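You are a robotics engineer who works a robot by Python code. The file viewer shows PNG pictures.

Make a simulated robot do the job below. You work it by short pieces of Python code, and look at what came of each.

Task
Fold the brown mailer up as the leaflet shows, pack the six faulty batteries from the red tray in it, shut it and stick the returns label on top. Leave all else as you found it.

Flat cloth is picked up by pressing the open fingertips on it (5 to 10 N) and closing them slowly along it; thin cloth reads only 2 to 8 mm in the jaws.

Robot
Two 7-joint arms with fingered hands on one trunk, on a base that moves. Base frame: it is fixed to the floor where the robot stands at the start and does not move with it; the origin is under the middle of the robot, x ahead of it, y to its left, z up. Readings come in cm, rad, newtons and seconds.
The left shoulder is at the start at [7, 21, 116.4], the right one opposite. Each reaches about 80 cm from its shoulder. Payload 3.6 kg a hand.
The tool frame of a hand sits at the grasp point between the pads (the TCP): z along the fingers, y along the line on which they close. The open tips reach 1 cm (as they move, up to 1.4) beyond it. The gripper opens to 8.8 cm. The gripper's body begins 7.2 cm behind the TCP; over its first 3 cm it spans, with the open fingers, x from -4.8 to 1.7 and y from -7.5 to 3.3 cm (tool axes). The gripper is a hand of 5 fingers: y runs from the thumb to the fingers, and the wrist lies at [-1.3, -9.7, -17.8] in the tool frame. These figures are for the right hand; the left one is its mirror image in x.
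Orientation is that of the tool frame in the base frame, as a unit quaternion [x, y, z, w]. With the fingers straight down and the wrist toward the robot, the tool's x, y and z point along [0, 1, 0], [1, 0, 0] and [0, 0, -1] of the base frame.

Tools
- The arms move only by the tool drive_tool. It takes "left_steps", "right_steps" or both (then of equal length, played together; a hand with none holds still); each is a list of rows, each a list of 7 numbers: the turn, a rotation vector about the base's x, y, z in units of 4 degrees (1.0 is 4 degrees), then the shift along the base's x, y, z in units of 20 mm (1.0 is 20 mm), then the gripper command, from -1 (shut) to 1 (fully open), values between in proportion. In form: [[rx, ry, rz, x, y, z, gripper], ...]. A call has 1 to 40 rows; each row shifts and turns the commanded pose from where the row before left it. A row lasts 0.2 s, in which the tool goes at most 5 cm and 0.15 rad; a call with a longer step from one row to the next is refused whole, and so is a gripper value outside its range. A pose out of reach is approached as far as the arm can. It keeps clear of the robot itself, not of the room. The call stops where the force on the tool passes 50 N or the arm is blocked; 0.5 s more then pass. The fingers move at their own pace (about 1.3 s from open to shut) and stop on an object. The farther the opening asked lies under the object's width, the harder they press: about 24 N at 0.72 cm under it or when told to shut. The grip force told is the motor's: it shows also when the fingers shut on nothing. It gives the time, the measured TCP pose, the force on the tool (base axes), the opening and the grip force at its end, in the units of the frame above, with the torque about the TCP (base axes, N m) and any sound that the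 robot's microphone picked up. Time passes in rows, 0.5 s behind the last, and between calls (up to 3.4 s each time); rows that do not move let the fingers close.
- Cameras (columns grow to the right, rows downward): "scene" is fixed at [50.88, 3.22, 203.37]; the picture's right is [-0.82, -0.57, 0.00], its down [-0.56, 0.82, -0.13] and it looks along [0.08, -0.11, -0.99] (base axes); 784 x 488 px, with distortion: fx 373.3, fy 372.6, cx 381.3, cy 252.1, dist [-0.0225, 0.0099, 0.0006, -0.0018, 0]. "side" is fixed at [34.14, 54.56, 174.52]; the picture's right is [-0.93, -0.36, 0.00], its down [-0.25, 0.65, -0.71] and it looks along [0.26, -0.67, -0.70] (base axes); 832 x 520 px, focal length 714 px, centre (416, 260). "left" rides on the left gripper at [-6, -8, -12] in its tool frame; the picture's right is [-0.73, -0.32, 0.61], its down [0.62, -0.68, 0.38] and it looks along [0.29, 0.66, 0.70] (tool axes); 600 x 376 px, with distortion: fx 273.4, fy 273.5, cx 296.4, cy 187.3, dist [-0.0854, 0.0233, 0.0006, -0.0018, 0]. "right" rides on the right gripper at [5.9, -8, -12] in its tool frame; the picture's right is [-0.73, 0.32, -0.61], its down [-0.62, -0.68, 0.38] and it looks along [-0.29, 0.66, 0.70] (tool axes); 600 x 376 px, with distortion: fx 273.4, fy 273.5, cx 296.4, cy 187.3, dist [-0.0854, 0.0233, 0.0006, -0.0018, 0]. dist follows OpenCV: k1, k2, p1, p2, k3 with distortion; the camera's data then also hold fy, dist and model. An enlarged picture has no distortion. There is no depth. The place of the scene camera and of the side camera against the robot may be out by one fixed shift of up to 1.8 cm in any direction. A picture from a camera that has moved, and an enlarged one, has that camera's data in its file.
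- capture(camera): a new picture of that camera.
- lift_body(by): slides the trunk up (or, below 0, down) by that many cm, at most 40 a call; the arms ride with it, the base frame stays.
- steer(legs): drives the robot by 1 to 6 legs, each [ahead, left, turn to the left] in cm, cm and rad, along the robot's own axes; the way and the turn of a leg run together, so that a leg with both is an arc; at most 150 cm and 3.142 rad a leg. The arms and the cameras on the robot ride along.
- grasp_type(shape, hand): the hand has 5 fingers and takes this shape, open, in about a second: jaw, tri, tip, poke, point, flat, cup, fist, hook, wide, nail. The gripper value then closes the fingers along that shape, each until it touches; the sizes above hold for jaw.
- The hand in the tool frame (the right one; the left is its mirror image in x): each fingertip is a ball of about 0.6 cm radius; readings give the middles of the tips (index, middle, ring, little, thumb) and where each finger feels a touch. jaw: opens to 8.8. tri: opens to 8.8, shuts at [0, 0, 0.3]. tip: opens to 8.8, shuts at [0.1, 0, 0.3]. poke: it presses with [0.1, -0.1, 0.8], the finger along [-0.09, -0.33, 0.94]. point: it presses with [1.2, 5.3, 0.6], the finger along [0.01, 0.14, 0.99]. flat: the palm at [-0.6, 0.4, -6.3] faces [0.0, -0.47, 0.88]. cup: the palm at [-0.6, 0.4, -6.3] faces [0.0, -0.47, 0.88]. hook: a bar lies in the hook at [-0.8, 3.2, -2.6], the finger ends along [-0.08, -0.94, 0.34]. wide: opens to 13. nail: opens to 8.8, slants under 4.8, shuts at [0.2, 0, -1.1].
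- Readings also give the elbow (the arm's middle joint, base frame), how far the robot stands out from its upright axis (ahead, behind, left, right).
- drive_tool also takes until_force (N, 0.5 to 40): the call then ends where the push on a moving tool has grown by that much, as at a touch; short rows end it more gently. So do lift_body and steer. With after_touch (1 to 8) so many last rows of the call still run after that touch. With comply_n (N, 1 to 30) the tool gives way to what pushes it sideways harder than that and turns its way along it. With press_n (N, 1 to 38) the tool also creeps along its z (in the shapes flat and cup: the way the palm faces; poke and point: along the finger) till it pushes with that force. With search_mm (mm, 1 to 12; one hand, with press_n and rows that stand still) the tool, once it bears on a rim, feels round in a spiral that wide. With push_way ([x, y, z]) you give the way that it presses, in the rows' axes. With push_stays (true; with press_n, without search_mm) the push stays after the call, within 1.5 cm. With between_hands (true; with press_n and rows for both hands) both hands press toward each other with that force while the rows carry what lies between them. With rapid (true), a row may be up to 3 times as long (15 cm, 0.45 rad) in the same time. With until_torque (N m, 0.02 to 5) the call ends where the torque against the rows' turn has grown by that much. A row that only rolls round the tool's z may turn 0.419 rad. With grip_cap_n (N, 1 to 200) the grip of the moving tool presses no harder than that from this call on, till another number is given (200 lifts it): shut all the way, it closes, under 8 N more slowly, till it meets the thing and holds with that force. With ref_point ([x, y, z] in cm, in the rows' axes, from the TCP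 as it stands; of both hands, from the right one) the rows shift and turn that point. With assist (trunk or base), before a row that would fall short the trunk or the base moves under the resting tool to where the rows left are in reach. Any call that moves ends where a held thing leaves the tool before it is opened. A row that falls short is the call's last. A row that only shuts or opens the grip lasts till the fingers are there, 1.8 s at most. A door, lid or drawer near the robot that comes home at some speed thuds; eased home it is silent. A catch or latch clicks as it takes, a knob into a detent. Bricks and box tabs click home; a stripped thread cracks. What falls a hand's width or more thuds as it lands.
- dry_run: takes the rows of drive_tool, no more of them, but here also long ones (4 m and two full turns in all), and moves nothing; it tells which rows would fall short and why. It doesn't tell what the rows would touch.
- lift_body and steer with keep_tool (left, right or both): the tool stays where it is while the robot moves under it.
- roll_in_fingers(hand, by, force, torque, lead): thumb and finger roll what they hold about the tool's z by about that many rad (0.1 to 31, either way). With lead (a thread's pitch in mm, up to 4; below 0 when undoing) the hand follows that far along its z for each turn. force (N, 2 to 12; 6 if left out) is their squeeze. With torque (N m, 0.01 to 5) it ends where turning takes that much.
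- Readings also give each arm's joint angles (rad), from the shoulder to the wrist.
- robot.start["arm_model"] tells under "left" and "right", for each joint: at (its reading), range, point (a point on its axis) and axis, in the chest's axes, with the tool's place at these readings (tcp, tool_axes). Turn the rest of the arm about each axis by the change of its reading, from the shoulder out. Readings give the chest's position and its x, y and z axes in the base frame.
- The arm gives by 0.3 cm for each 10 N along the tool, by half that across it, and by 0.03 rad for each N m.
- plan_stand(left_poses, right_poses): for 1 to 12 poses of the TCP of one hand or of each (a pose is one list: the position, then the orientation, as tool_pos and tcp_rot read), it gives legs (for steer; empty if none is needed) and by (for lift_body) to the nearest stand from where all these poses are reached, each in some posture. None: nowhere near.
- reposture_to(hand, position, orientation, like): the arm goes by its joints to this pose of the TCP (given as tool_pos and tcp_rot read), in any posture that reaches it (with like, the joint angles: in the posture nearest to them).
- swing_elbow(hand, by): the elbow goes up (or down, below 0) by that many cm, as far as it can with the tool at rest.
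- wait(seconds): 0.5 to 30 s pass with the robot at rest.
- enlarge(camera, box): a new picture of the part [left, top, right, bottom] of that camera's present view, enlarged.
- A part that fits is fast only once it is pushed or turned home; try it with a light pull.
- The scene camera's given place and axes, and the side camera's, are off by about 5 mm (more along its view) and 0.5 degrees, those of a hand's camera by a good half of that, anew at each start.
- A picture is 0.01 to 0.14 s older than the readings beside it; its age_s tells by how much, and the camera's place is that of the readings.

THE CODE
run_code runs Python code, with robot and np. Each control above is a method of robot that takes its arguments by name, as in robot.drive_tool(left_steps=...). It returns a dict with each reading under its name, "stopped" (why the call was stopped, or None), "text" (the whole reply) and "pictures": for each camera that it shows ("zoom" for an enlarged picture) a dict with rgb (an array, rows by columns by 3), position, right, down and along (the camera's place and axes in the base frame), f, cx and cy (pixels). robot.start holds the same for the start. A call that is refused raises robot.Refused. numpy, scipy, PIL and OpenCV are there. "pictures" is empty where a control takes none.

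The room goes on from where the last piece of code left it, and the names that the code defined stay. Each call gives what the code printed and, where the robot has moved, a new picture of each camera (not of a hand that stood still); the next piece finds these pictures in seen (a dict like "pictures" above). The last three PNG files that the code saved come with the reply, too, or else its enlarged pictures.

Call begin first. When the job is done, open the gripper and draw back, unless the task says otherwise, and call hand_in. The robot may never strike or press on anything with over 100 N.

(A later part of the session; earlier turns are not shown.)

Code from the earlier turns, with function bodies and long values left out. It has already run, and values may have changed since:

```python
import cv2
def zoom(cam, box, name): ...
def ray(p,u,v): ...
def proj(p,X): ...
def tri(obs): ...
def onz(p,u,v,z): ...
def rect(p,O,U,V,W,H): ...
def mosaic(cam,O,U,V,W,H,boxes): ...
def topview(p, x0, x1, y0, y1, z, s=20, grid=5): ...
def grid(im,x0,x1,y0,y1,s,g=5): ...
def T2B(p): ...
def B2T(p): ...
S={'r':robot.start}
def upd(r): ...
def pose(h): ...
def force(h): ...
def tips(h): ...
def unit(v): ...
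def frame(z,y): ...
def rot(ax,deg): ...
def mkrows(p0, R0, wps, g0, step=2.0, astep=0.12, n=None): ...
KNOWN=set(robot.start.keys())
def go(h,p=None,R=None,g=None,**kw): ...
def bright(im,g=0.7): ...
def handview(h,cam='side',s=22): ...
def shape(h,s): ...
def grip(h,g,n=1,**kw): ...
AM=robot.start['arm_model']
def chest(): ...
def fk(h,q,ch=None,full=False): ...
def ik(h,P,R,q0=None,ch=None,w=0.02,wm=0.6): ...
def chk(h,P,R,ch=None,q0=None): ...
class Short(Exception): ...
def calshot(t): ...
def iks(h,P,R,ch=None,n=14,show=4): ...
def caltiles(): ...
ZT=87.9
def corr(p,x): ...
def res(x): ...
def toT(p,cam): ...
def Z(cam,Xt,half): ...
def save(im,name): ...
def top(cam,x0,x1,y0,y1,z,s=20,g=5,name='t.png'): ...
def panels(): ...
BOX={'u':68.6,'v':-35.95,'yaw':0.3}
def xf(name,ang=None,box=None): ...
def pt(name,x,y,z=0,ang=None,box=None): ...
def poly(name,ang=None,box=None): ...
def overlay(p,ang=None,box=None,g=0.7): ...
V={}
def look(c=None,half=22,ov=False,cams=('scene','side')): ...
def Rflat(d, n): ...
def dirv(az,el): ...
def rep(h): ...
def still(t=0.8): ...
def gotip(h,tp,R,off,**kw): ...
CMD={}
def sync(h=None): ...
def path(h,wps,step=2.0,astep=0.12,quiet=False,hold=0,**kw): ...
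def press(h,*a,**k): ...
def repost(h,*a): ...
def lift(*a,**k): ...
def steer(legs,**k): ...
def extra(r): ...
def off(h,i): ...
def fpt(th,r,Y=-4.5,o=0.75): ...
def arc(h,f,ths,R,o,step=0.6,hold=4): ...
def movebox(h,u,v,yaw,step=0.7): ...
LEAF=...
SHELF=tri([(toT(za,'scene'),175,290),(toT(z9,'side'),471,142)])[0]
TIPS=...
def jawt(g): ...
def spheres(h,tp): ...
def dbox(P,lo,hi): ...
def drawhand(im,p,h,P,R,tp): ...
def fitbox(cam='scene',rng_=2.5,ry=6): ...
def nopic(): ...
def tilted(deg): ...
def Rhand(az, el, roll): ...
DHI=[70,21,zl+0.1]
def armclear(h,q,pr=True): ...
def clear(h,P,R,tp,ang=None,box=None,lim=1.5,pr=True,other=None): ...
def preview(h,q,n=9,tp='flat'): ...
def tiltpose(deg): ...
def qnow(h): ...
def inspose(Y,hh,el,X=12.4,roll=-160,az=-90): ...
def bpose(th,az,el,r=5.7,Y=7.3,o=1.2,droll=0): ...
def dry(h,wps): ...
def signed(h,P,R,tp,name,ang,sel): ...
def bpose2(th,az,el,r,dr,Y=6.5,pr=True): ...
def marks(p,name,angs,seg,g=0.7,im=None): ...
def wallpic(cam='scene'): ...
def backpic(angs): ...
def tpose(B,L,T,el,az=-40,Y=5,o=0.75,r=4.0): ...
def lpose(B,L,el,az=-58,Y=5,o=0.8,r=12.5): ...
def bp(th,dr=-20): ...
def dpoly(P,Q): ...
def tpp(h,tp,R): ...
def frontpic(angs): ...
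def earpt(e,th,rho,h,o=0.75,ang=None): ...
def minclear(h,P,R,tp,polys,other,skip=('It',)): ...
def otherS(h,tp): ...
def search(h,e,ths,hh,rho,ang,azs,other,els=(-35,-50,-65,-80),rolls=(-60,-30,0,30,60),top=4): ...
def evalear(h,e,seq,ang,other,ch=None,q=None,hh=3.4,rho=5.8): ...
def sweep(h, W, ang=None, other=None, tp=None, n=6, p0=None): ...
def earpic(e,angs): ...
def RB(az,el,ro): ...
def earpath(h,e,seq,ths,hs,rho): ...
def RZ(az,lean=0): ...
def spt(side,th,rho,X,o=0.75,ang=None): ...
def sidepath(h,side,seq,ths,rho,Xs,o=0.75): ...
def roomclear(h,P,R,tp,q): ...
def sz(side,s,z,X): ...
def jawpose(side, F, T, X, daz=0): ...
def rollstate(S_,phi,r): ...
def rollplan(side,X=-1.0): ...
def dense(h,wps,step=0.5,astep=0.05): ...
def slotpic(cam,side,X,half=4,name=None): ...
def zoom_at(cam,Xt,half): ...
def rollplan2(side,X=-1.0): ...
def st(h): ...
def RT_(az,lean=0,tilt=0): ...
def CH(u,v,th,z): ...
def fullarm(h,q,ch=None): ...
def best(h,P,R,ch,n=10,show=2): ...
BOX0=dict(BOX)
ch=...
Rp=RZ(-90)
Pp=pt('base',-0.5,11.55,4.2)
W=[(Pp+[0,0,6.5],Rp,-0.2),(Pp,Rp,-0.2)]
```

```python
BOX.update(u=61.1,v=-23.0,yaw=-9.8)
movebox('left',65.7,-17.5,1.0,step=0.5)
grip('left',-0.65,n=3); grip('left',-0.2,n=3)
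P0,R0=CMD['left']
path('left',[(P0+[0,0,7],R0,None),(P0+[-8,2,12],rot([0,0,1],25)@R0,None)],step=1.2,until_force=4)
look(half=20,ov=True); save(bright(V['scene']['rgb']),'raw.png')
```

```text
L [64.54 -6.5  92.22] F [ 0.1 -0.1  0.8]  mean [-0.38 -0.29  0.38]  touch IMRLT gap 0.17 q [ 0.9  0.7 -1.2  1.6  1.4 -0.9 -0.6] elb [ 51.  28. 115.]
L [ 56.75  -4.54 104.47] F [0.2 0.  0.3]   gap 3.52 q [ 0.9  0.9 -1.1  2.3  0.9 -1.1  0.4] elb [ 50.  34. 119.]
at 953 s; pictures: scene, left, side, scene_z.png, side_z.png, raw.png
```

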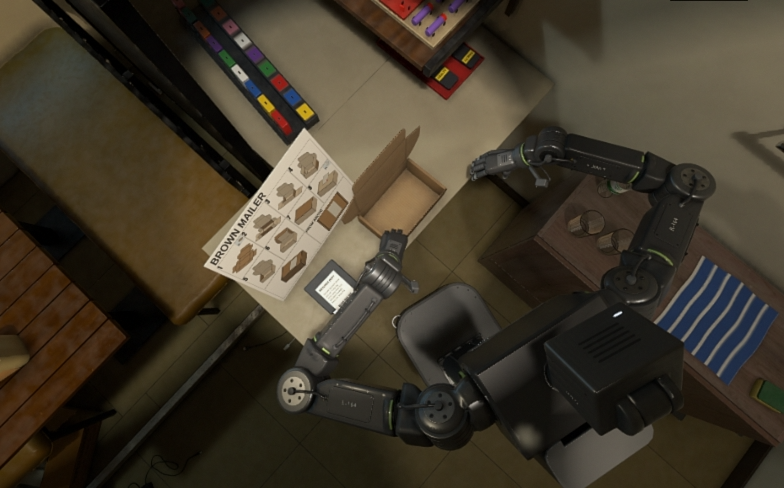

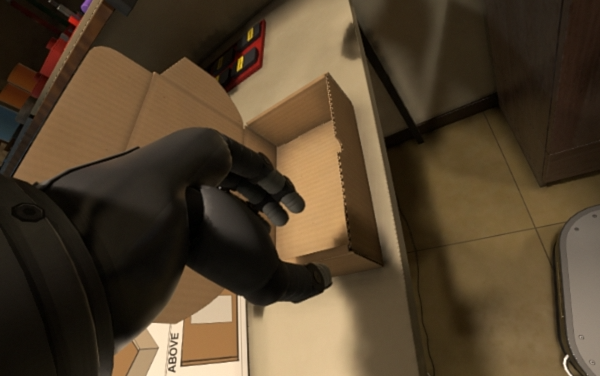

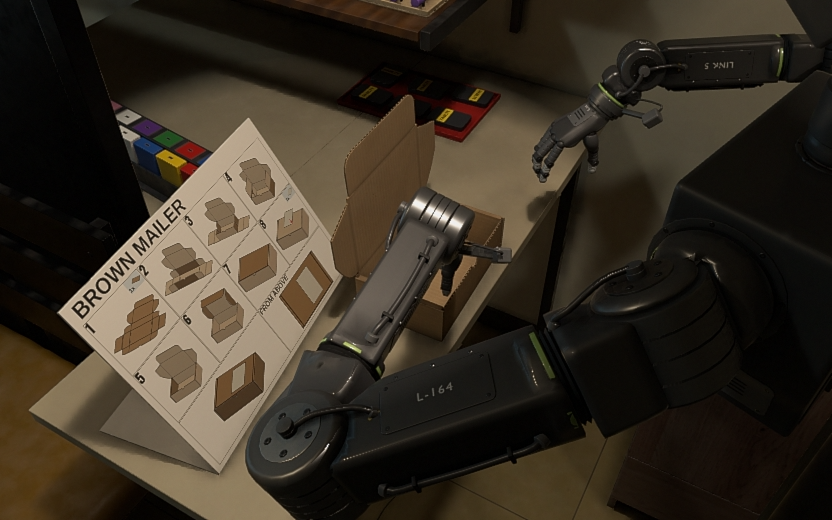

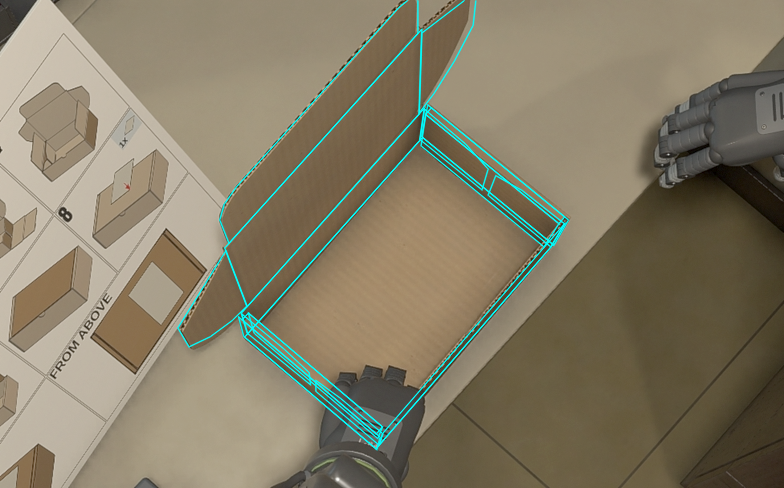

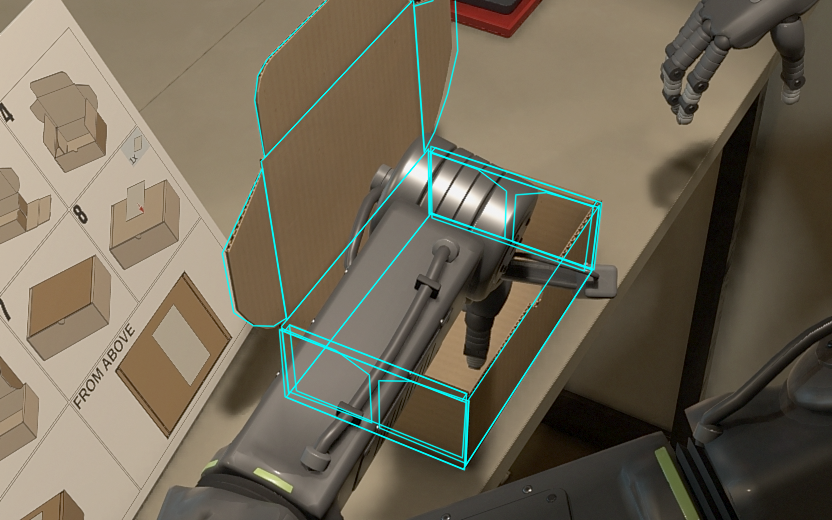

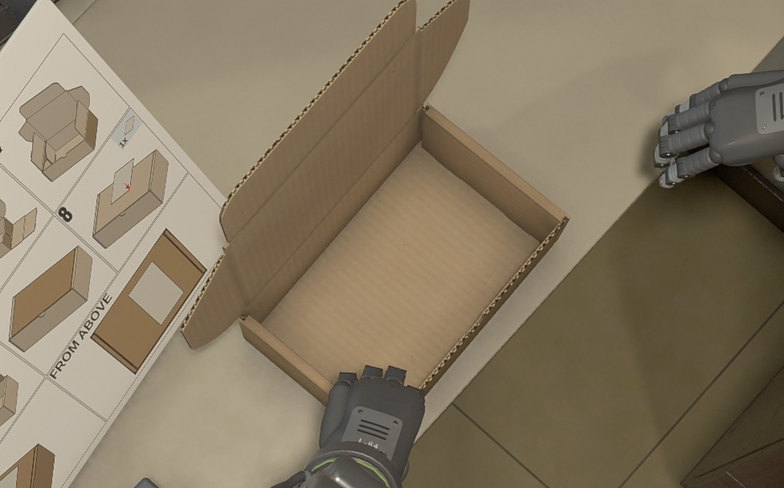

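```python
def where():
    x,y,t=S['r']['robot x, y, heading']; p=B2T([x,y,0]); return p[0],p[1],np.degrees(t+0.132)
def goto(u,v,th,**k):
    # straight shift, then turn
    u0,v0,t0=where(); d=np.array([u-u0,v-v0]); a=np.radians(t0); legs=[]
    if np.linalg.norm(d)>0.2: legs.append([float(d@[np.cos(a),np.sin(a)]),float(d@[-np.sin(a),np.cos(a)]),0.0])
    if abs(th-t0)>0.4: legs.append([0.0,0.0,float(np.radians(th-t0))])
    if legs: steer(legs,**k)
    print('at',np.round(where(),1))
BOX.update(u=65.7,v=-17.6,yaw=1.0)
goto(-3,1,0)
rep('left'); rep('right')
qL=np.array([-0.45,0.35,0,0.75,0,-0.3,0]); p,R,pts=fk('left',qL,None,True); print(p.round(1),pts[3].round(0),pts[5].round(0),R.round(2))
```

```text
chest [ -2.9   1.  131.1] [-3.01, 1.72, -0.131]
at [-3.2  1.3  0.1]
L [ 37.76  10.39 104.38] F [-0.6  0.6  0.4]   gap 3.52 q [ 0.9  0.9 -1.1  2.3  0.9 -1.1  0.4] elb [ 20.  45. 119.]
R [ 42.42 -23.23 102.  ] F [ 0.  -1.  -0.4]   gap 7.39 q [ 0.9  1.2 -1.1  2.  -1.6  0.8  2.7] elb [ 14. -48. 124.]
[-2.2 46.1 57.2] [ -6.  33. 104.] [ 0. 41. 77.] [[ 0.15  0.8  -0.58]
 [ 0.94  0.07  0.34]
 [ 0.31 -0.59 -0.74]]
at 956 s; pictures: scene, right, left, side
```

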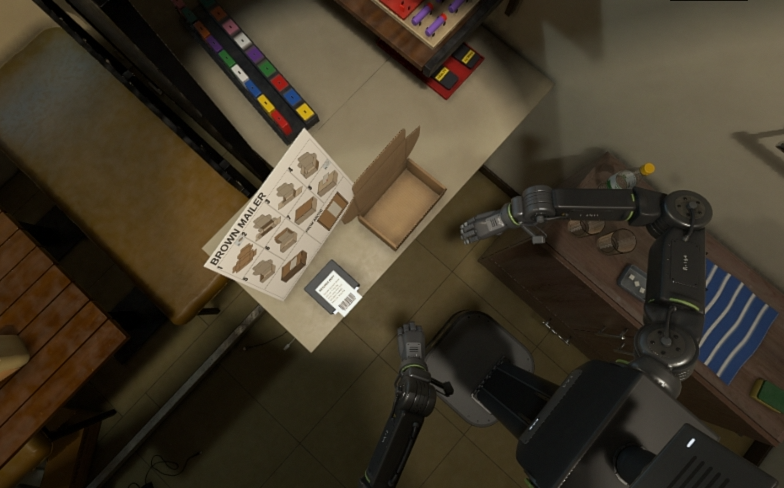

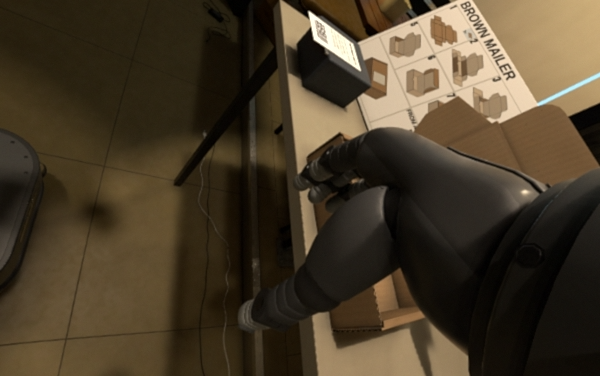

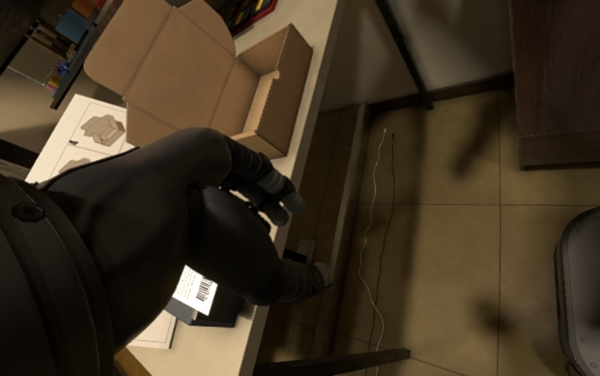

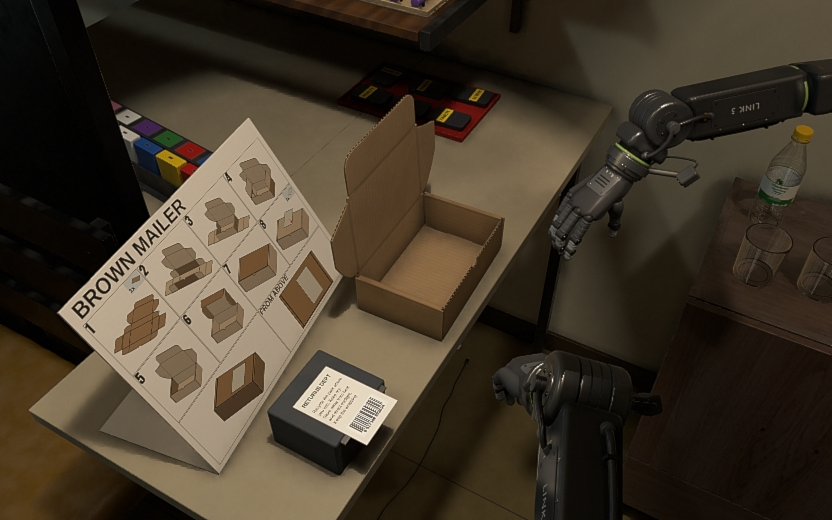

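```python
def HC(cam):
    p=robot.capture(camera=cam)['pictures'][cam]; H,W=p['rgb'].shape[:2]
    return toT(robot.enlarge(camera=cam,box=[0,0,W,H])['pictures']['zoom'],cam)
pl=HC('left')
im=grid(bright(topview(pl,30,120,-95,45,0,5.5),0.5),30,120,-95,45,5.5,10); save(im,'a.png')
pr=HC('right')
im=grid(bright(topview(pr,30,120,-95,45,0,5.5),0.5),30,120,-95,45,5.5,10); save(im,'b.png')
```

```text
at 956 s; pictures: a.png, b.png
```

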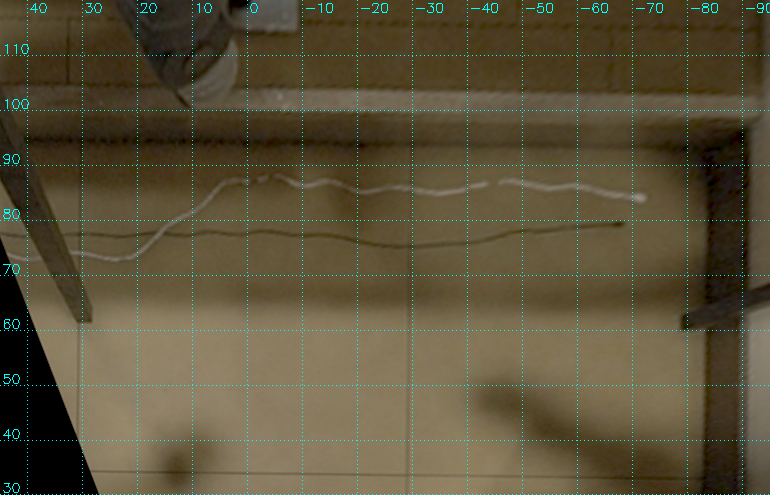

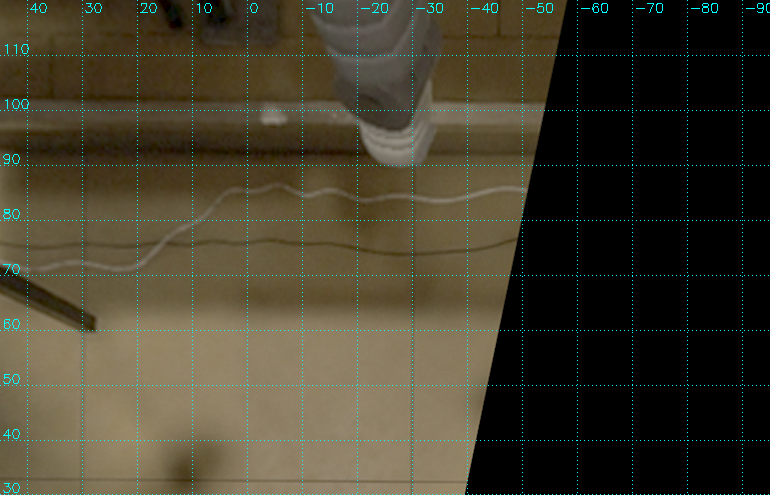

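```python
qL=np.array([-0.45,0.22,0,0.8,0,-0.3,0]); pL,RL,pts=fk('left',qL,None,True); print(pL.round(1),pts[3].round(0),pts[5].round(0))
preview('left',qL,tp='jaw')
Ps=np.array([38,-30,108.]); Rs=RT_(70,0,-20)
qR=chk('right',Ps,Rs,q0=[0.9,1.2,-1.1,2.0,1.6,-0.8,-0.6])
preview('right',qR,tp='jaw')
```

```text
[-0.9 36.6 55.1] [ -6.  29. 103.] [ 1. 34. 75.]
  tcp [ 38.  10. 104.] wr [ 32.  18. 122.] elb [ 20.  45. 119.] disp (14.8, 'Rt') disp 30.3
  tcp [ 43.  10. 102.] wr [ 36.  19. 118.] elb [ 20.  43. 115.] disp (8.6, 'Rt') disp 25.0
  tcp [48. 12. 97.] wr [ 39.  21. 113.] elb [ 18.  41. 112.] disp (2.5, 'Rt') disp 19.4
  tcp [50. 16. 91.] wr [ 40.  23. 107.] elb [ 15.  39. 109.] disp (-0.6, 'Lt') disp 14.7
  tcp [49. 21. 83.] wr [ 38.  26. 100.] elb [ 12.  37. 106.] table (0.9, 'Lt') disp 13.6
  tcp [43. 27. 74.] wr [34. 29. 92.] elb [  8.  35. 104.] disp (8.6, 'I') table 17.4
  tcp [33. 32. 65.] wr [26. 32. 84.] elb [  3.  33. 102.] table (22.3, 'palm') table 25.0
  tcp [18. 35. 58.] wr [15. 34. 78.] elb [ -2.  31. 102.] table (36.8, 'wrist') table 36.6
  tcp [-1. 37. 55.] wr [ 1. 34. 75.] elb [ -6.  29. 103.] table (50.9, 'wrist') table 50.7
right err 0.00 minmarg 0.30 j4 q [ 0.9   1.64 -1.14  2.21  1.68 -0.65 -0.88] elb [  5. -51. 132.] wr [ 30. -37. 125.]
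  tcp [ 42. -23. 102.] wr [ 38. -32. 120.] elb [ 14. -48. 124.] F (12.5, 'Rt') bottle 25.2
  tcp [ 42. -19. 106.] wr [ 37. -33. 121.] elb [ 13. -49. 125.] F (16.7, 'Rt') bottle 25.5
  tcp [ 44. -18. 111.] wr [ 36. -34. 121.] elb [ 12. -49. 126.] F (19.6, 'Tt') bottle 26.0
  tcp [ 46. -19. 115.] wr [ 35. -35. 122.] elb [ 11. -50. 127.] F (20.1, 'Tt') bottle 26.6
  tcp [ 49. -22. 116.] wr [ 34. -35. 123.] elb [ 10. -50. 128.] F (20.3, 'Tt') bottle 27.3
  tcp [ 49. -26. 115.] wr [ 33. -36. 123.] elb [  9. -50. 129.] F (19.8, 'Tt') bottle 28.1
  tcp [ 48. -30. 113.] wr [ 32. -37. 124.] elb [  7. -51. 130.] F (19.7, 'It') bottle 29.0
  tcp [ 44. -31. 110.] wr [ 31. -37. 125.] elb [  6. -51. 131.] F (18.3, 'Mt') wall 28.9
  tcp [ 38. -30. 108.] wr [ 30. -37. 125.] elb [  5. -51. 132.] F (20.6, 'Rt') wall 28.9
at 956 s; pictures: none, as the robot has not moved
```

```python
sync('left')
W=[(np.array([34,22,95.]),RT_(-30,5),-0.5),(np.array([24,31,78.]),RT_(-10,-5),-0.5),(np.array([12,35,63.]),RT_(0,-20),-0.5)]
dry('left',W)
for w in W: path('left',[w],step=2.5)
preview('left',qL,tp='jaw',n=5)
repost('right',Ps,Rs,qR)
```

```text
every row is in reach
left fingertips at the last pose, as now bent (base frame): [[18.6, 32.3, 62.0], [18.8, 33.8, 62.0], [19.0, 35.1, 62.2], [19.7, 36.3, 63.2], [14.2, 33.4, 63.6]]
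L [33.97 22.02 95.17] F [-0.2 -0.4 -0.3]   gap 2.25 q [ 0.4  1.3 -1.1  2.3  0.3 -0.7  0.8] elb [  9.  51. 122.]
L [24.08 30.96 78.12] F [ 0.6 -0.5 -0.1]   gap 2.25 q [-0.   1.2 -1.1  2.  -0.3 -0.6  1.5] elb [  5.  50. 118.]
L [12.14 34.98 63.28] F [ 1.1 -0.5 -0.3]   gap 2.25 q [-0.2  0.9 -1.2  1.4 -0.3 -0.4  1.6] elb [  2.  45. 110.]
  tcp [12. 35. 63.] wr [ 9. 36. 83.] elb [  2.  45. 110.] table (41.0, 'I') table 42.1
  tcp [16. 35. 61.] wr [12. 35. 81.] elb [  0.  41. 107.] table (38.6, 'palm') table 39.5
  tcp [15. 36. 59.] wr [11. 35. 79.] elb [ -2.  37. 105.] table (39.7, 'wrist') table 39.8
  tcp [ 9. 38. 57.] wr [ 8. 35. 77.] elb [ -4.  33. 104.] table (43.8, 'wrist') table 43.6
  tcp [-1. 37. 55.] wr [ 1. 34. 75.] elb [ -7.  29. 103.] table (51.0, 'wrist') table 50.8
R [ 37.97 -29.91 108.04] F [ 0.6  0.7 -0.4]   gap 7.39 q [ 1.1  1.6 -1.3  2.2  1.7 -0.7 -0.9] elb [  5. -51. 132.]
at 966 s; pictures: scene, right, left, side
```

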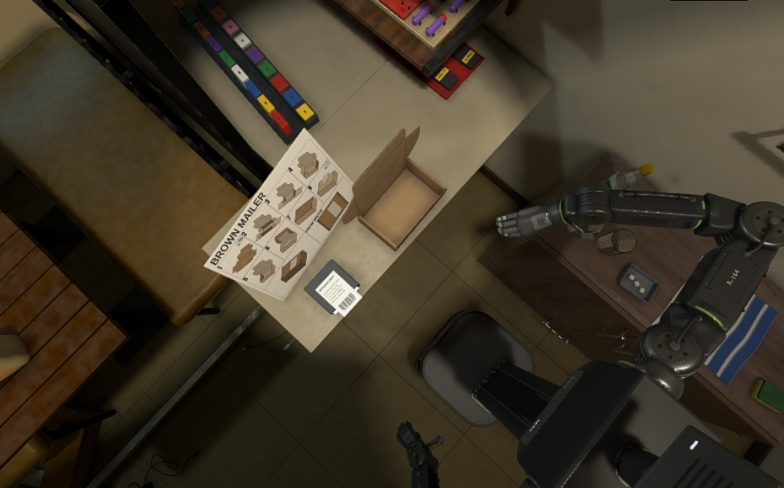

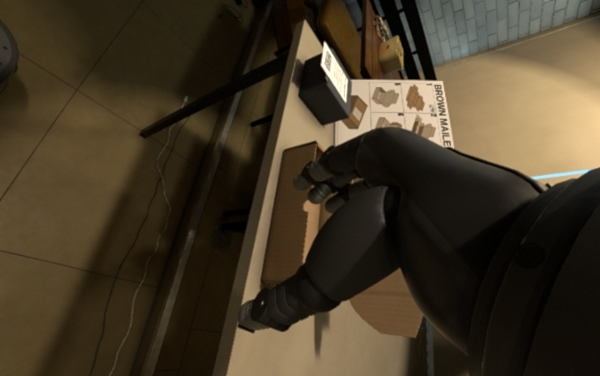

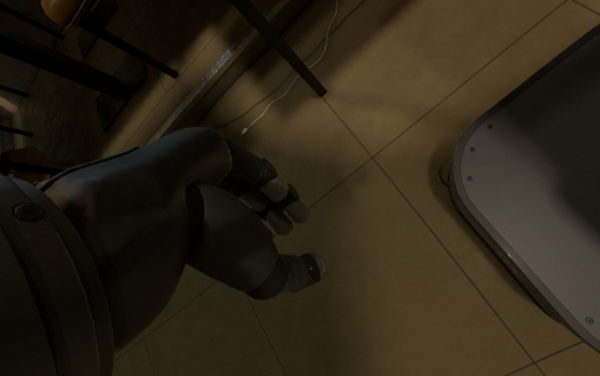

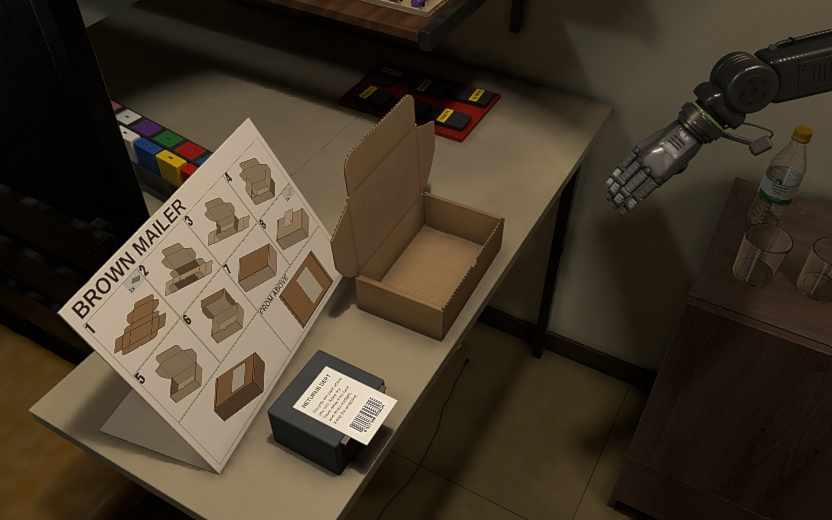

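```python
repost('left',pL,RL,qL); print(S['r']['stands out'])
goto(26,-16.5,0)
rep('right'); rep('left')
top('scene',-15,75,-70,30,22,s=7,g=10,name='a.png')
```

```text
L [-0.93 36.65 55.12] F [-0.3 -0.7 -0.5]   gap 2.25 q [-0.4  0.2 -0.   0.8 -0.  -0.3  0. ] elb [ -6.  29. 103.]
[46.2, 26.7, 39.6, 58.4]
STOPPED: stopped in leg 1: the robot was blocked (the scanner: something stands in the base's way); the commanded pose 
   stops so far : 1
chest [ 22.4 -14.3 131.5] [19.86, -16.9, -0.122]
at [ 21.9 -14.1   0.6]
R [ 63.44 -45.12 108.08] F [ 0.3  0.6 -0.1]   gap 7.39 q [ 1.1  1.6 -1.3  2.2  1.7 -0.7 -0.9] elb [ 31. -66. 132.]
L [24.4  21.37 55.04] F [-0.3  0.1  0.2]   gap 2.25 q [-0.4  0.2 -0.   0.8 -0.  -0.3  0. ] elb [ 19.  14. 103.]
at 976 s; pictures: scene, right, left, side, a.png
```

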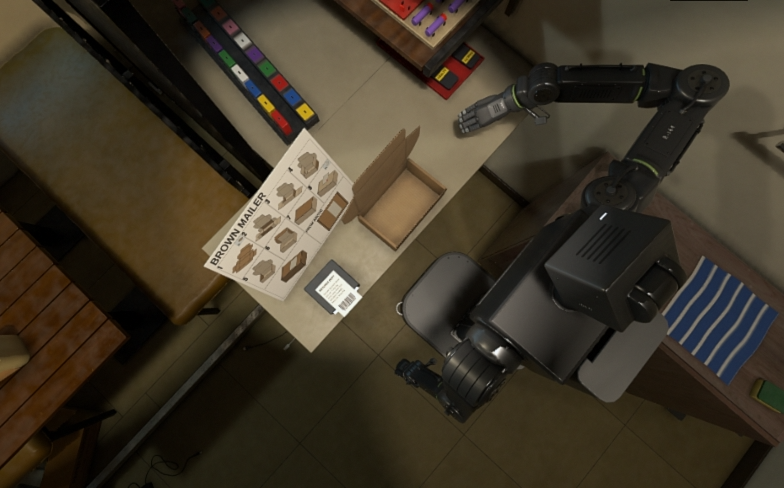

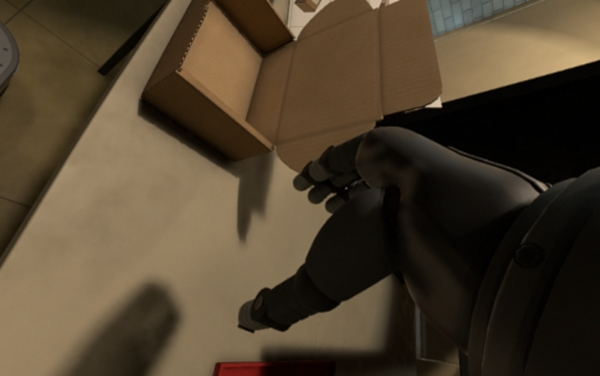

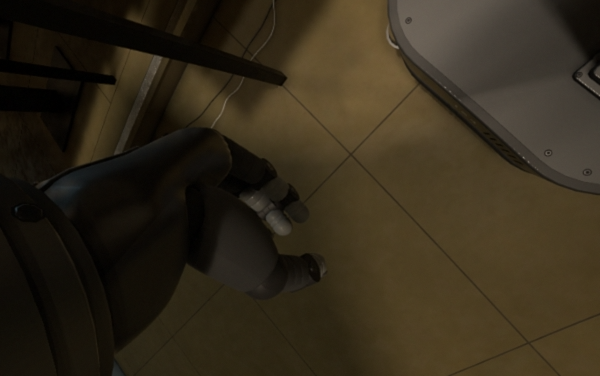

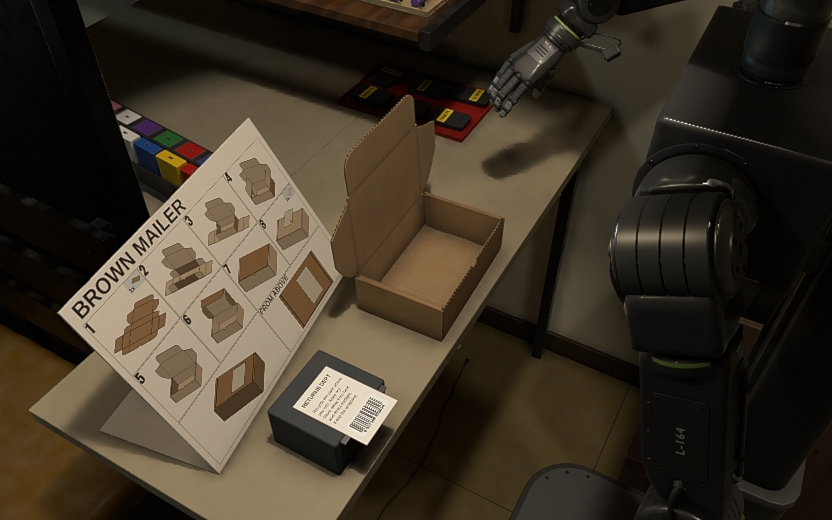

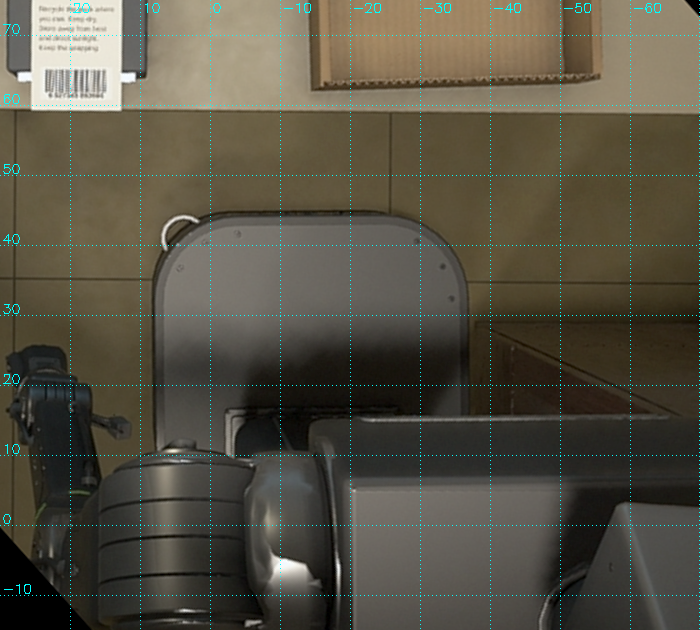

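```python
def camof(h,P,R):
    sg=1 if h=='right' else -1
    return dict(position=np.asarray(P)+R@np.array([5.9*sg,-8,-12]),right=R@np.array([-0.73,0.32*sg,-0.61*sg]),down=R@np.array([-0.62*sg,-0.68,0.38]),along=R@np.array([-0.29*sg,0.66,0.70]),f=273.4,cx=296.4,cy=187.3)
TR=np.array([[79,-55,89],[79,-76,89],[110,-76,89],[110,-55,89]])
for P,az,lean,tilt in [((70,-62,100),-30,0,0),((72,-66,101),-30,0,0),((72,-66,101),-20,-5,0),((72,-66,101),-30,-10,15),((74,-68,101),-35,0,20),((74,-68,101),-20,0,20)]:
    R=RT_(az,lean,tilt); c=camof('right',P,R); print(P,az,lean,tilt,c['position'].round(0),proj(c,TR).round(0).tolist())
    q=chk('right',P,R); print(fullarm('right',q)); clear('right',P,R,'jaw')
```

```text
(70, -62, 100) -30 0 0 [ 66. -53. 112.] [[135.0, 157.0], [321.0, 200.0], [299.0, 39.0], [173.0, -43.0]]
right err 0.00 minmarg 0.52 j6 q [ 0.89  1.47 -1.28  1.81  0.75 -0.89  1.23] elb [ 35. -65. 128.] wr [ 61. -58. 118.]
{}
    
(72, -66, 101) -30 0 0 [ 68. -57. 113.] [[67.0, 172.0], [292.0, 213.0], [277.0, 39.0], [135.0, -49.0]]
right err 0.00 minmarg 0.58 j6 q [ 0.93  1.44 -1.26  1.65  0.88 -0.83  1.04] elb [ 35. -65. 128.] wr [ 63. -62. 119.]
{}
    
(72, -66, 101) -20 -5 0 [ 68. -58. 114.] [[106.0, 147.0], [308.0, 220.0], [323.0, 50.0], [203.0, -40.0]]
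right err 0.00 minmarg 0.61 j6 q [ 1.    1.42 -1.3   1.55  1.14 -0.8   0.66] elb [ 36. -65. 128.] wr [ 64. -64. 120.]
{}
    
(72, -66, 101) -30 -10 15 [ 68. -61. 115.] [[124.0, 194.0], [332.0, 202.0], [303.0, 24.0], [159.0, -16.0]]
right err 0.00 minmarg 0.68 j6 q [ 1.02  1.44 -1.34  1.45  1.45 -0.73  0.7 ] elb [ 36. -65. 128.] wr [ 63. -68. 119.]
{}
    
(74, -68, 101) -35 0 20 [ 68. -62. 114.] [[77.0, 260.0], [312.0, 236.0], [261.0, 70.0], [114.0, 47.0]]
right err 0.00 minmarg 0.93 j6 q [ 0.92  1.46 -1.31  1.45  1.28 -0.49  0.91] elb [ 35. -65. 128.] wr [ 62. -68. 117.]
{}
    
(74, -68, 101) -20 0 20 [ 67. -64. 114.] [[107.0, 223.0], [326.0, 254.0], [314.0, 89.0], [189.0, 51.0]]
right err 0.00 minmarg 0.92 j6 q [ 1.    1.42 -1.37  1.3   1.87 -0.5   0.14] elb [ 36. -65. 128.] wr [ 62. -72. 117.]
{}
at 976 s; pictures: none, as the robot has not moved
```

```python
sync('right')
W=[(np.array([66,-56,103.]),RT_(20,5,-5),1.0),(np.array([73,-67,99.5]),RT_(-30,0,20),1.0)]
dry('right',W); path('right',W,step=2); print(fullarm('right',qnow('right')))
V['h1']=Z('right',[94,-66,89],19); save(bright(V['h1']['rgb'],0.5),'a.png')
W=[(np.array([73,-54,97.5]),RT_(-52,8,18),1.0)]
q=chk('right',*W[0][:2]); print(fullarm('right',q)); sweep('right',W,tp='jaw')
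```

```text
stops so far : 1
every row is in reach
right fingertips at the last pose, as now bent (base frame): [[67.5, -78.2, 99.3], [66.7, -79.2, 98.8], [65.9, -80.4, 98.6], [64.9, -81.8, 99.5], [60.2, -73.2, 99.2]]
   stops so far : 1
R [ 73.33 -67.03  99.38] F [-0.2 -0.3  0.1]   gap 8.77 q [ 0.9  1.5 -1.4  1.5  1.4 -0.4  0.7] elb [ 35. -65. 128.]
{}
right err 0.00 minmarg 0.30 j6 q [ 0.74  1.28 -1.25  1.93  0.27 -1.11  2.07] elb [ 38. -64. 124.] wr [ 60. -49. 113.]
{}
 seg 0
at 980 s; pictures: scene, right, side, a.png
```

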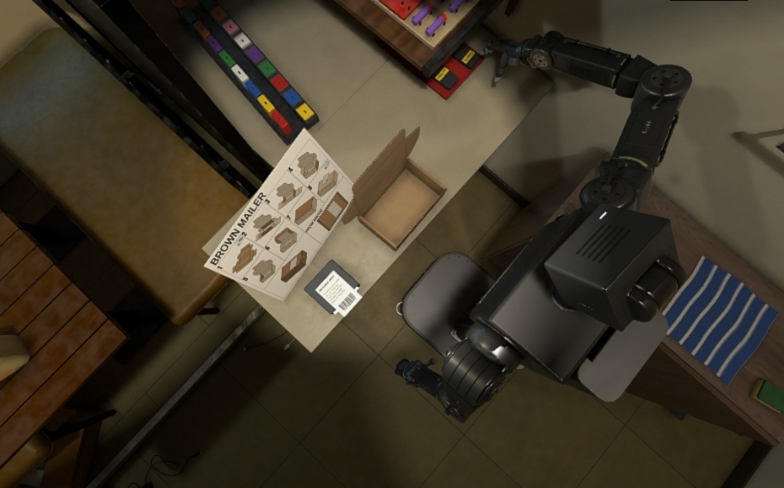

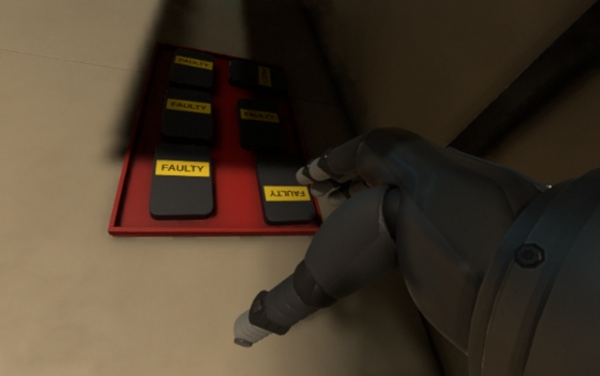

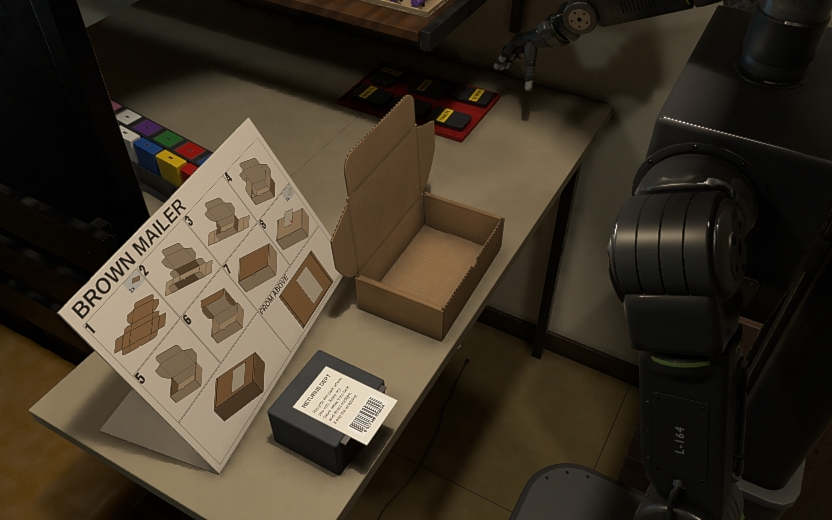

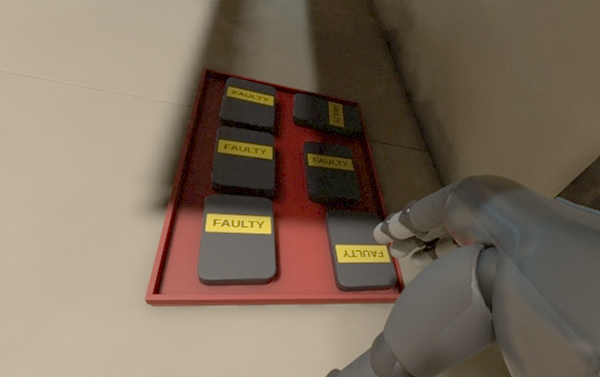

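```python
KNOWN.add('stops so far')
V['h1f']=HC('right')
path('right',W,step=2)
V['h2']=Z('right',[94,-66,89],19); V['h2f']=HC('right')
V['sc']=Z('scene',[88,-64,89],15); V['sd']=Z('side',[92,-66,89],15)
def tv(p,z,x0=76,x1=113,y0=-80,y1=-52,s=14,g=0.45): return grid(bright(topview(p,x0,x1,y0,y1,z,s),g),x0,x1,y0,y1,s,5)
save(np.hstack([tv(V[k],89.5) for k in ('h1','h2')]),'a.png'); save(np.hstack([tv(V[k],89.5) for k in ('sc','sd')]),'b.png'); save(bright(V['h2f']['rgb'],0.5),'c.png')
```

```text
R [ 73.24 -54.07  97.52] F [ 0.3  0.3 -0.4]   gap 8.77 q [ 0.8  1.3 -1.4  1.9  0.3 -1.1  2.1] elb [ 38. -64. 124.]
at 982 s; pictures: scene, right, side, a.png, b.png, c.png
```

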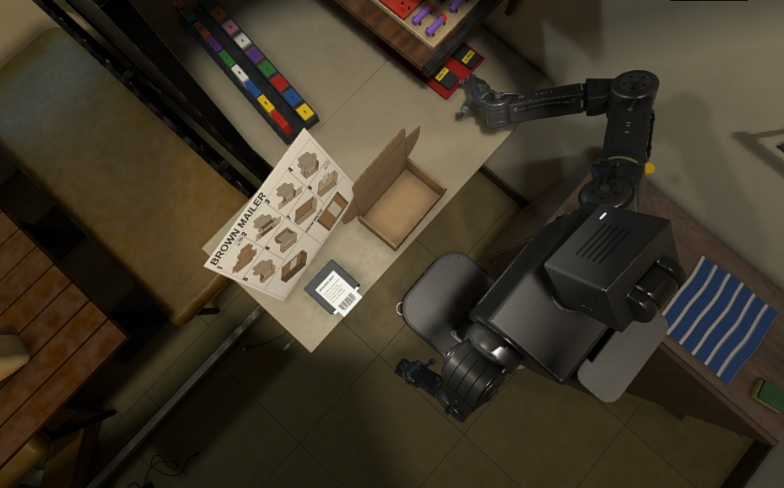

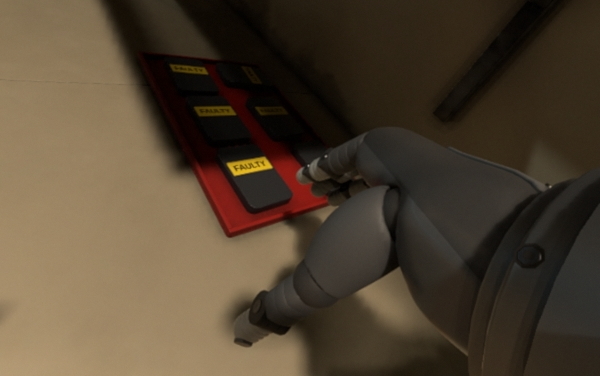

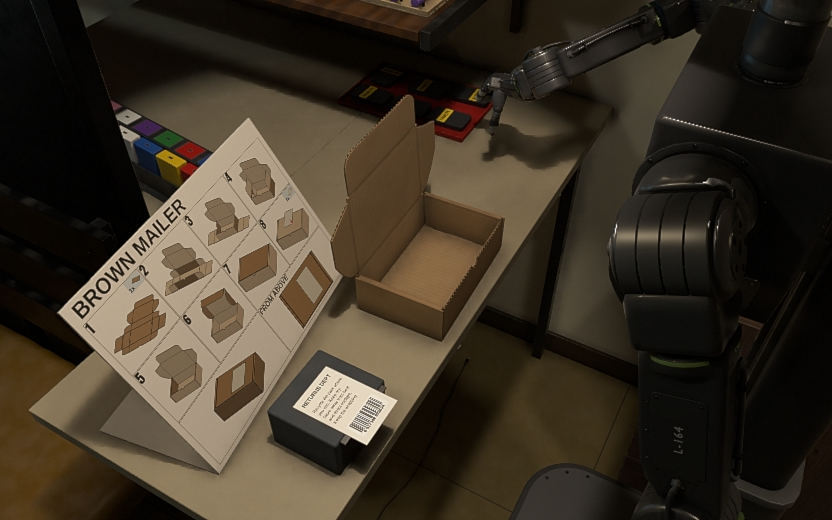

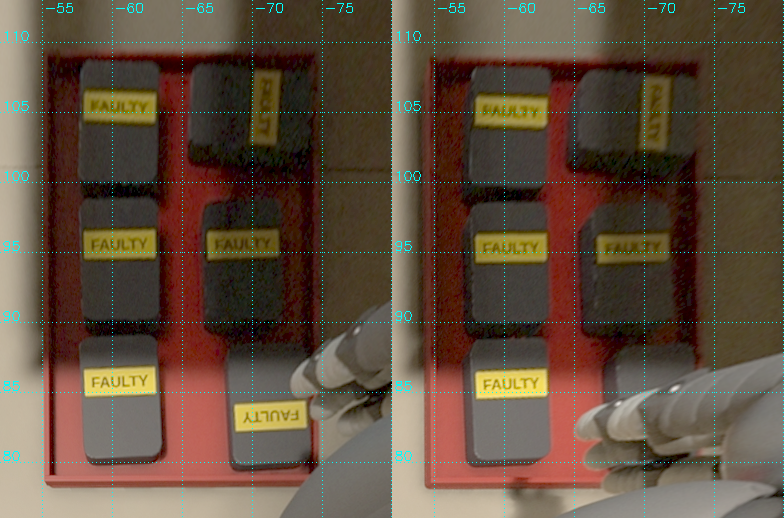

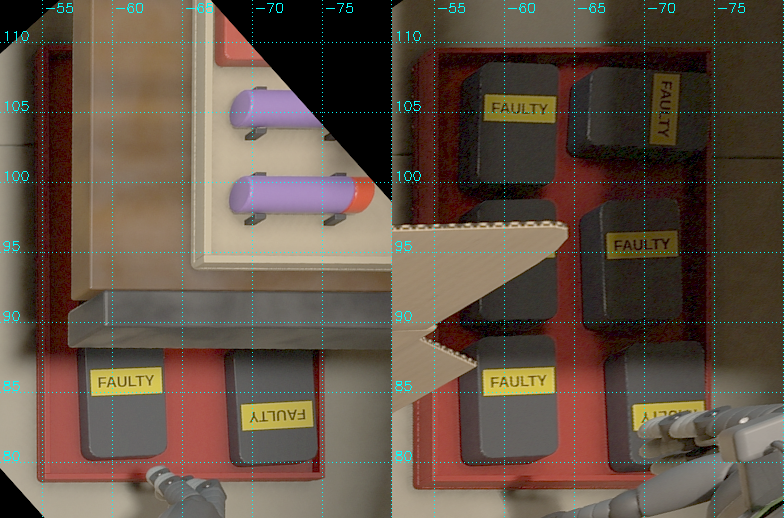

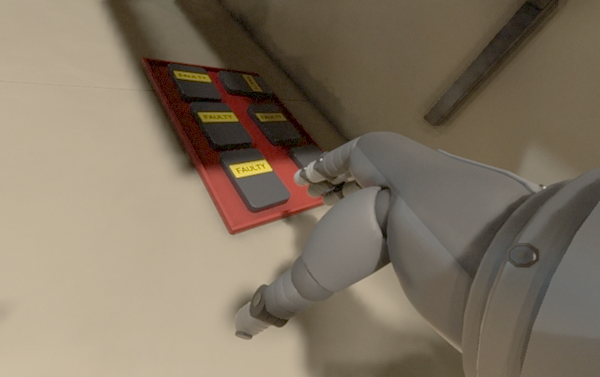

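```python
def ycen(p,Xg,zg=89.55,s=30):
    # centre of the yellow tag near Xg, as a pixel of p
    x0,x1,y0,y1=Xg[0]-4,Xg[0]+4,Xg[1]-4,Xg[1]+4
    im=topview(p,x0,x1,y0,y1,zg,s).astype(float)
    y=np.minimum(im[...,0],im[...,1])-im[...,2]; m=(y>0.45*np.percentile(y,97)).astype(np.uint8)
    m=cv2.morphologyEx(m,cv2.MORPH_CLOSE,np.ones((15,15),np.uint8)); n,lab,stt,cen=cv2.connectedComponentsWithStats(m)
    k=1+np.argmax(stt[1:,4]); rc=cv2.minAreaRect(np.argwhere(lab==k)[:,::-1].astype(np.float32))
    bx=cv2.boxPoints(rc); e1=bx[1]-bx[0]; e2=bx[2]-bx[1]; e=e1 if np.linalg.norm(e1)>np.linalg.norm(e2) else e2
    X=np.array([x1-(rc[0][1]+0.5)/s,y1-(rc[0][0]+0.5)/s,zg]); az=(np.degrees(np.arctan2(-e[0],-e[1]))+45)%180-45
    return X,az,np.round(np.array(sorted(rc[1]))/s,2)
TAG={'NL':(85.7,-60.7),'ML':(95.5,-60.6),'FL':(105.4,-60.6),'NR':(83.4,-71.4),'MR':(95.6,-69.4),'FR':(105.3,-71)}
for n,c in TAG.items():
    obs=[]
    for k in ('h1','h2','sc','sd'):
        if (k=='sc' and n not in('NL','NR')) or (k in('h2','sd') and n=='NR') or (k=='sd' and n=='ML'): continue
        X,az,sz_=ycen(V[k],c); obs.append((V[k],*proj(V[k],X))); print(n,k,X.round(2),round(az,1),sz_)
    X,e=tri(obs); print('   tri',X.round(2),np.round(e,2))
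sd=toT(robot.enlarge(camera='side',box=[0,0,832,520])['pictures']['zoom'],'side')
print('bracket',tri([(V['h2f'],432,122),(sd,515,31)]))
save(np.hstack([cv2.resize(bright(Z('side',[79,-55,89],2.5)['rgb'],0.6),(416,260)),cv2.resize(bright(Z('right',[79,-55,89],2.5)['rgb'],0.6),(416,260))]),'a.png')
print('rim',tri([(V['h1'],146,297),(V['h2f'],230,231)]))
```

```text
NL h1 [ 85.66 -60.57  89.55] 92.0 [1.91 5.09]
NL h2 [ 85.49 -60.48  89.55] 91.9 [1.9  5.07]
NL sc [ 85.7  -60.98  89.55] 92.1 [1.84 5.07]
NL sd [ 85.68 -60.98  89.55] 92.1 [1.84 5.09]
   tri [ 85.54 -60.63  89.72] [0.05 0.23 0.22 0.05]
ML h1 [ 95.48 -60.54  89.55] 91.3 [2.01 5.07]
ML h2 [ 95.25 -60.45  89.55] 90.0 [2.   5.07]
   tri [ 95.47 -60.55  89.47] [0.07 0.07]
FL h1 [105.31 -60.55  89.55] 87.6 [2.14 5.11]
FL h2 [104.94 -60.48  89.55] 87.8 [2.12 5.08]
FL sd [105.21 -61.05  89.55] 88.3 [1.86 5.04]
   tri [104.9  -60.53  89.75] [0.05 0.18 0.13]
NR h1 [ 83.23 -71.31  89.55] 93.2 [1.96 5.09]
NR sc [ 83.28 -71.76  89.55] 93.3 [1.87 5.06]
   tri [ 83.03 -71.26  90.03] [0.16 0.16]
MR h1 [ 95.43 -69.32  89.55] 90.0 [2.1  5.13]
MR h2 [ 95.19 -69.12  89.55] 91.7 [2.13 5.24]
MR sd [ 95.47 -69.79  89.55] 91.8 [1.85 5.11]
   tri [ 95.22 -69.24  89.7 ] [0.03 0.2  0.17]
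FR h1 [105.24 -70.93  89.55] -3.6 [1.96 5.28]
FR h2 [104.79 -70.73  89.55] -2.4 [2.14 5.31]
FR sd [105.17 -71.43  89.55] -3.9 [1.87 5.09]
   tri [104.85 -70.84  89.73] [0.05 0.21 0.17]
bracket (array([ 80.55421831, -84.84608175,  99.69028461]), [0.05203206209093815, 0.052032062090934646])
rim (array([ 79.07535271, -54.96332445,  88.59001951]), [0.14292063300658273, 0.14292063300659102])
at 982 s; pictures: a.png
```

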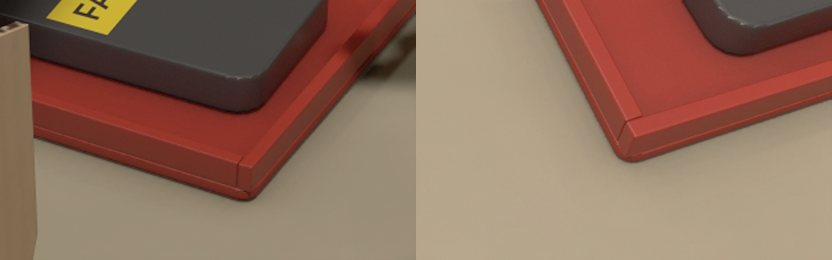

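```python
BAT={'NL':(84.55,-60.65,2.0),'ML':(94.35,-60.55,0.8),'FL':(104.0,-60.55,-2.2),'NR':(84.2,-71.3,3.2),'MR':(94.25,-69.3,1.7),'FR':(105.0,-69.8,-93.5)}
ZF=88.25; ZTOP=89.65
path('right',[(np.array([68,-54,100.]),RT_(10,5,0),1.0),(np.array([66,-50,100.]),RT_(70,0,-15),1.0)],step=2)
shape('right','tri'); TT={}
for g in (1,0.55,0.25,-0.2,-1):
    r=grip('right',g,n=7,grip_cap_n=15); TT[g]=np.array(r['right_fingertips']); print(g,r['right_finger_gap'],r['right_fingertips'])
r=grip('right',0.55,n=7); print(r['right_finger_gap'],r['right_fingertips'])
save(bright(Z('side',pose('right')[0]+[0,0,3],9)['rgb']),'a.png')
```

```text
R [ 66.15 -49.98  99.93] F [-0.3 -0.5 -0.6]   gap 8.77 q [ 0.9  1.5 -1.3  1.9  1.9 -0.6 -1.3] elb [ 34. -66. 129.]
1 8.67 [[0.66, 4.8, 0.38], [-0.68, 4.97, 0.25], [-2.04, -0.56, -4.6], [-3.12, -0.7, -5.08], [-0.02, -5.09, 0.14]]
0.55 6.84 [[0.76, 4.07, 0.32], [-0.68, 4.02, 0.29], [-2.1, -0.55, -4.64], [-3.14, -0.61, -5.2], [-0.01, -4.02, 0.32]]
0.25 5.6 [[0.7, 3.29, 0.33], [-0.7, 3.34, 0.31], [-2.1, -0.55, -4.64], [-3.14, -0.61, -5.2], [-0.04, -3.38, 0.26]]
-0.2 3.46 [[0.69, 2.42, 0.25], [-0.71, 2.36, 0.2], [-2.02, -0.57, -4.59], [-3.11, -0.72, -5.25], [-0.04, -2.51, 0.26]]
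-1 0.0 [[0.73, 0.04, 0.13], [-0.94, -0.59, -0.05], [-2.08, -0.52, -5.44], [-3.09, -0.47, -5.91], [-0.05, 0.73, -0.17]]
6.92 [[0.72, 4.0, 0.41], [-0.66, 3.99, 0.41], [-2.1, -0.64, -4.59], [-3.02, -0.76, -5.19], [-0.02, -4.13, 0.31]]
at 1000 s; pictures: scene, right, side, a.png
```

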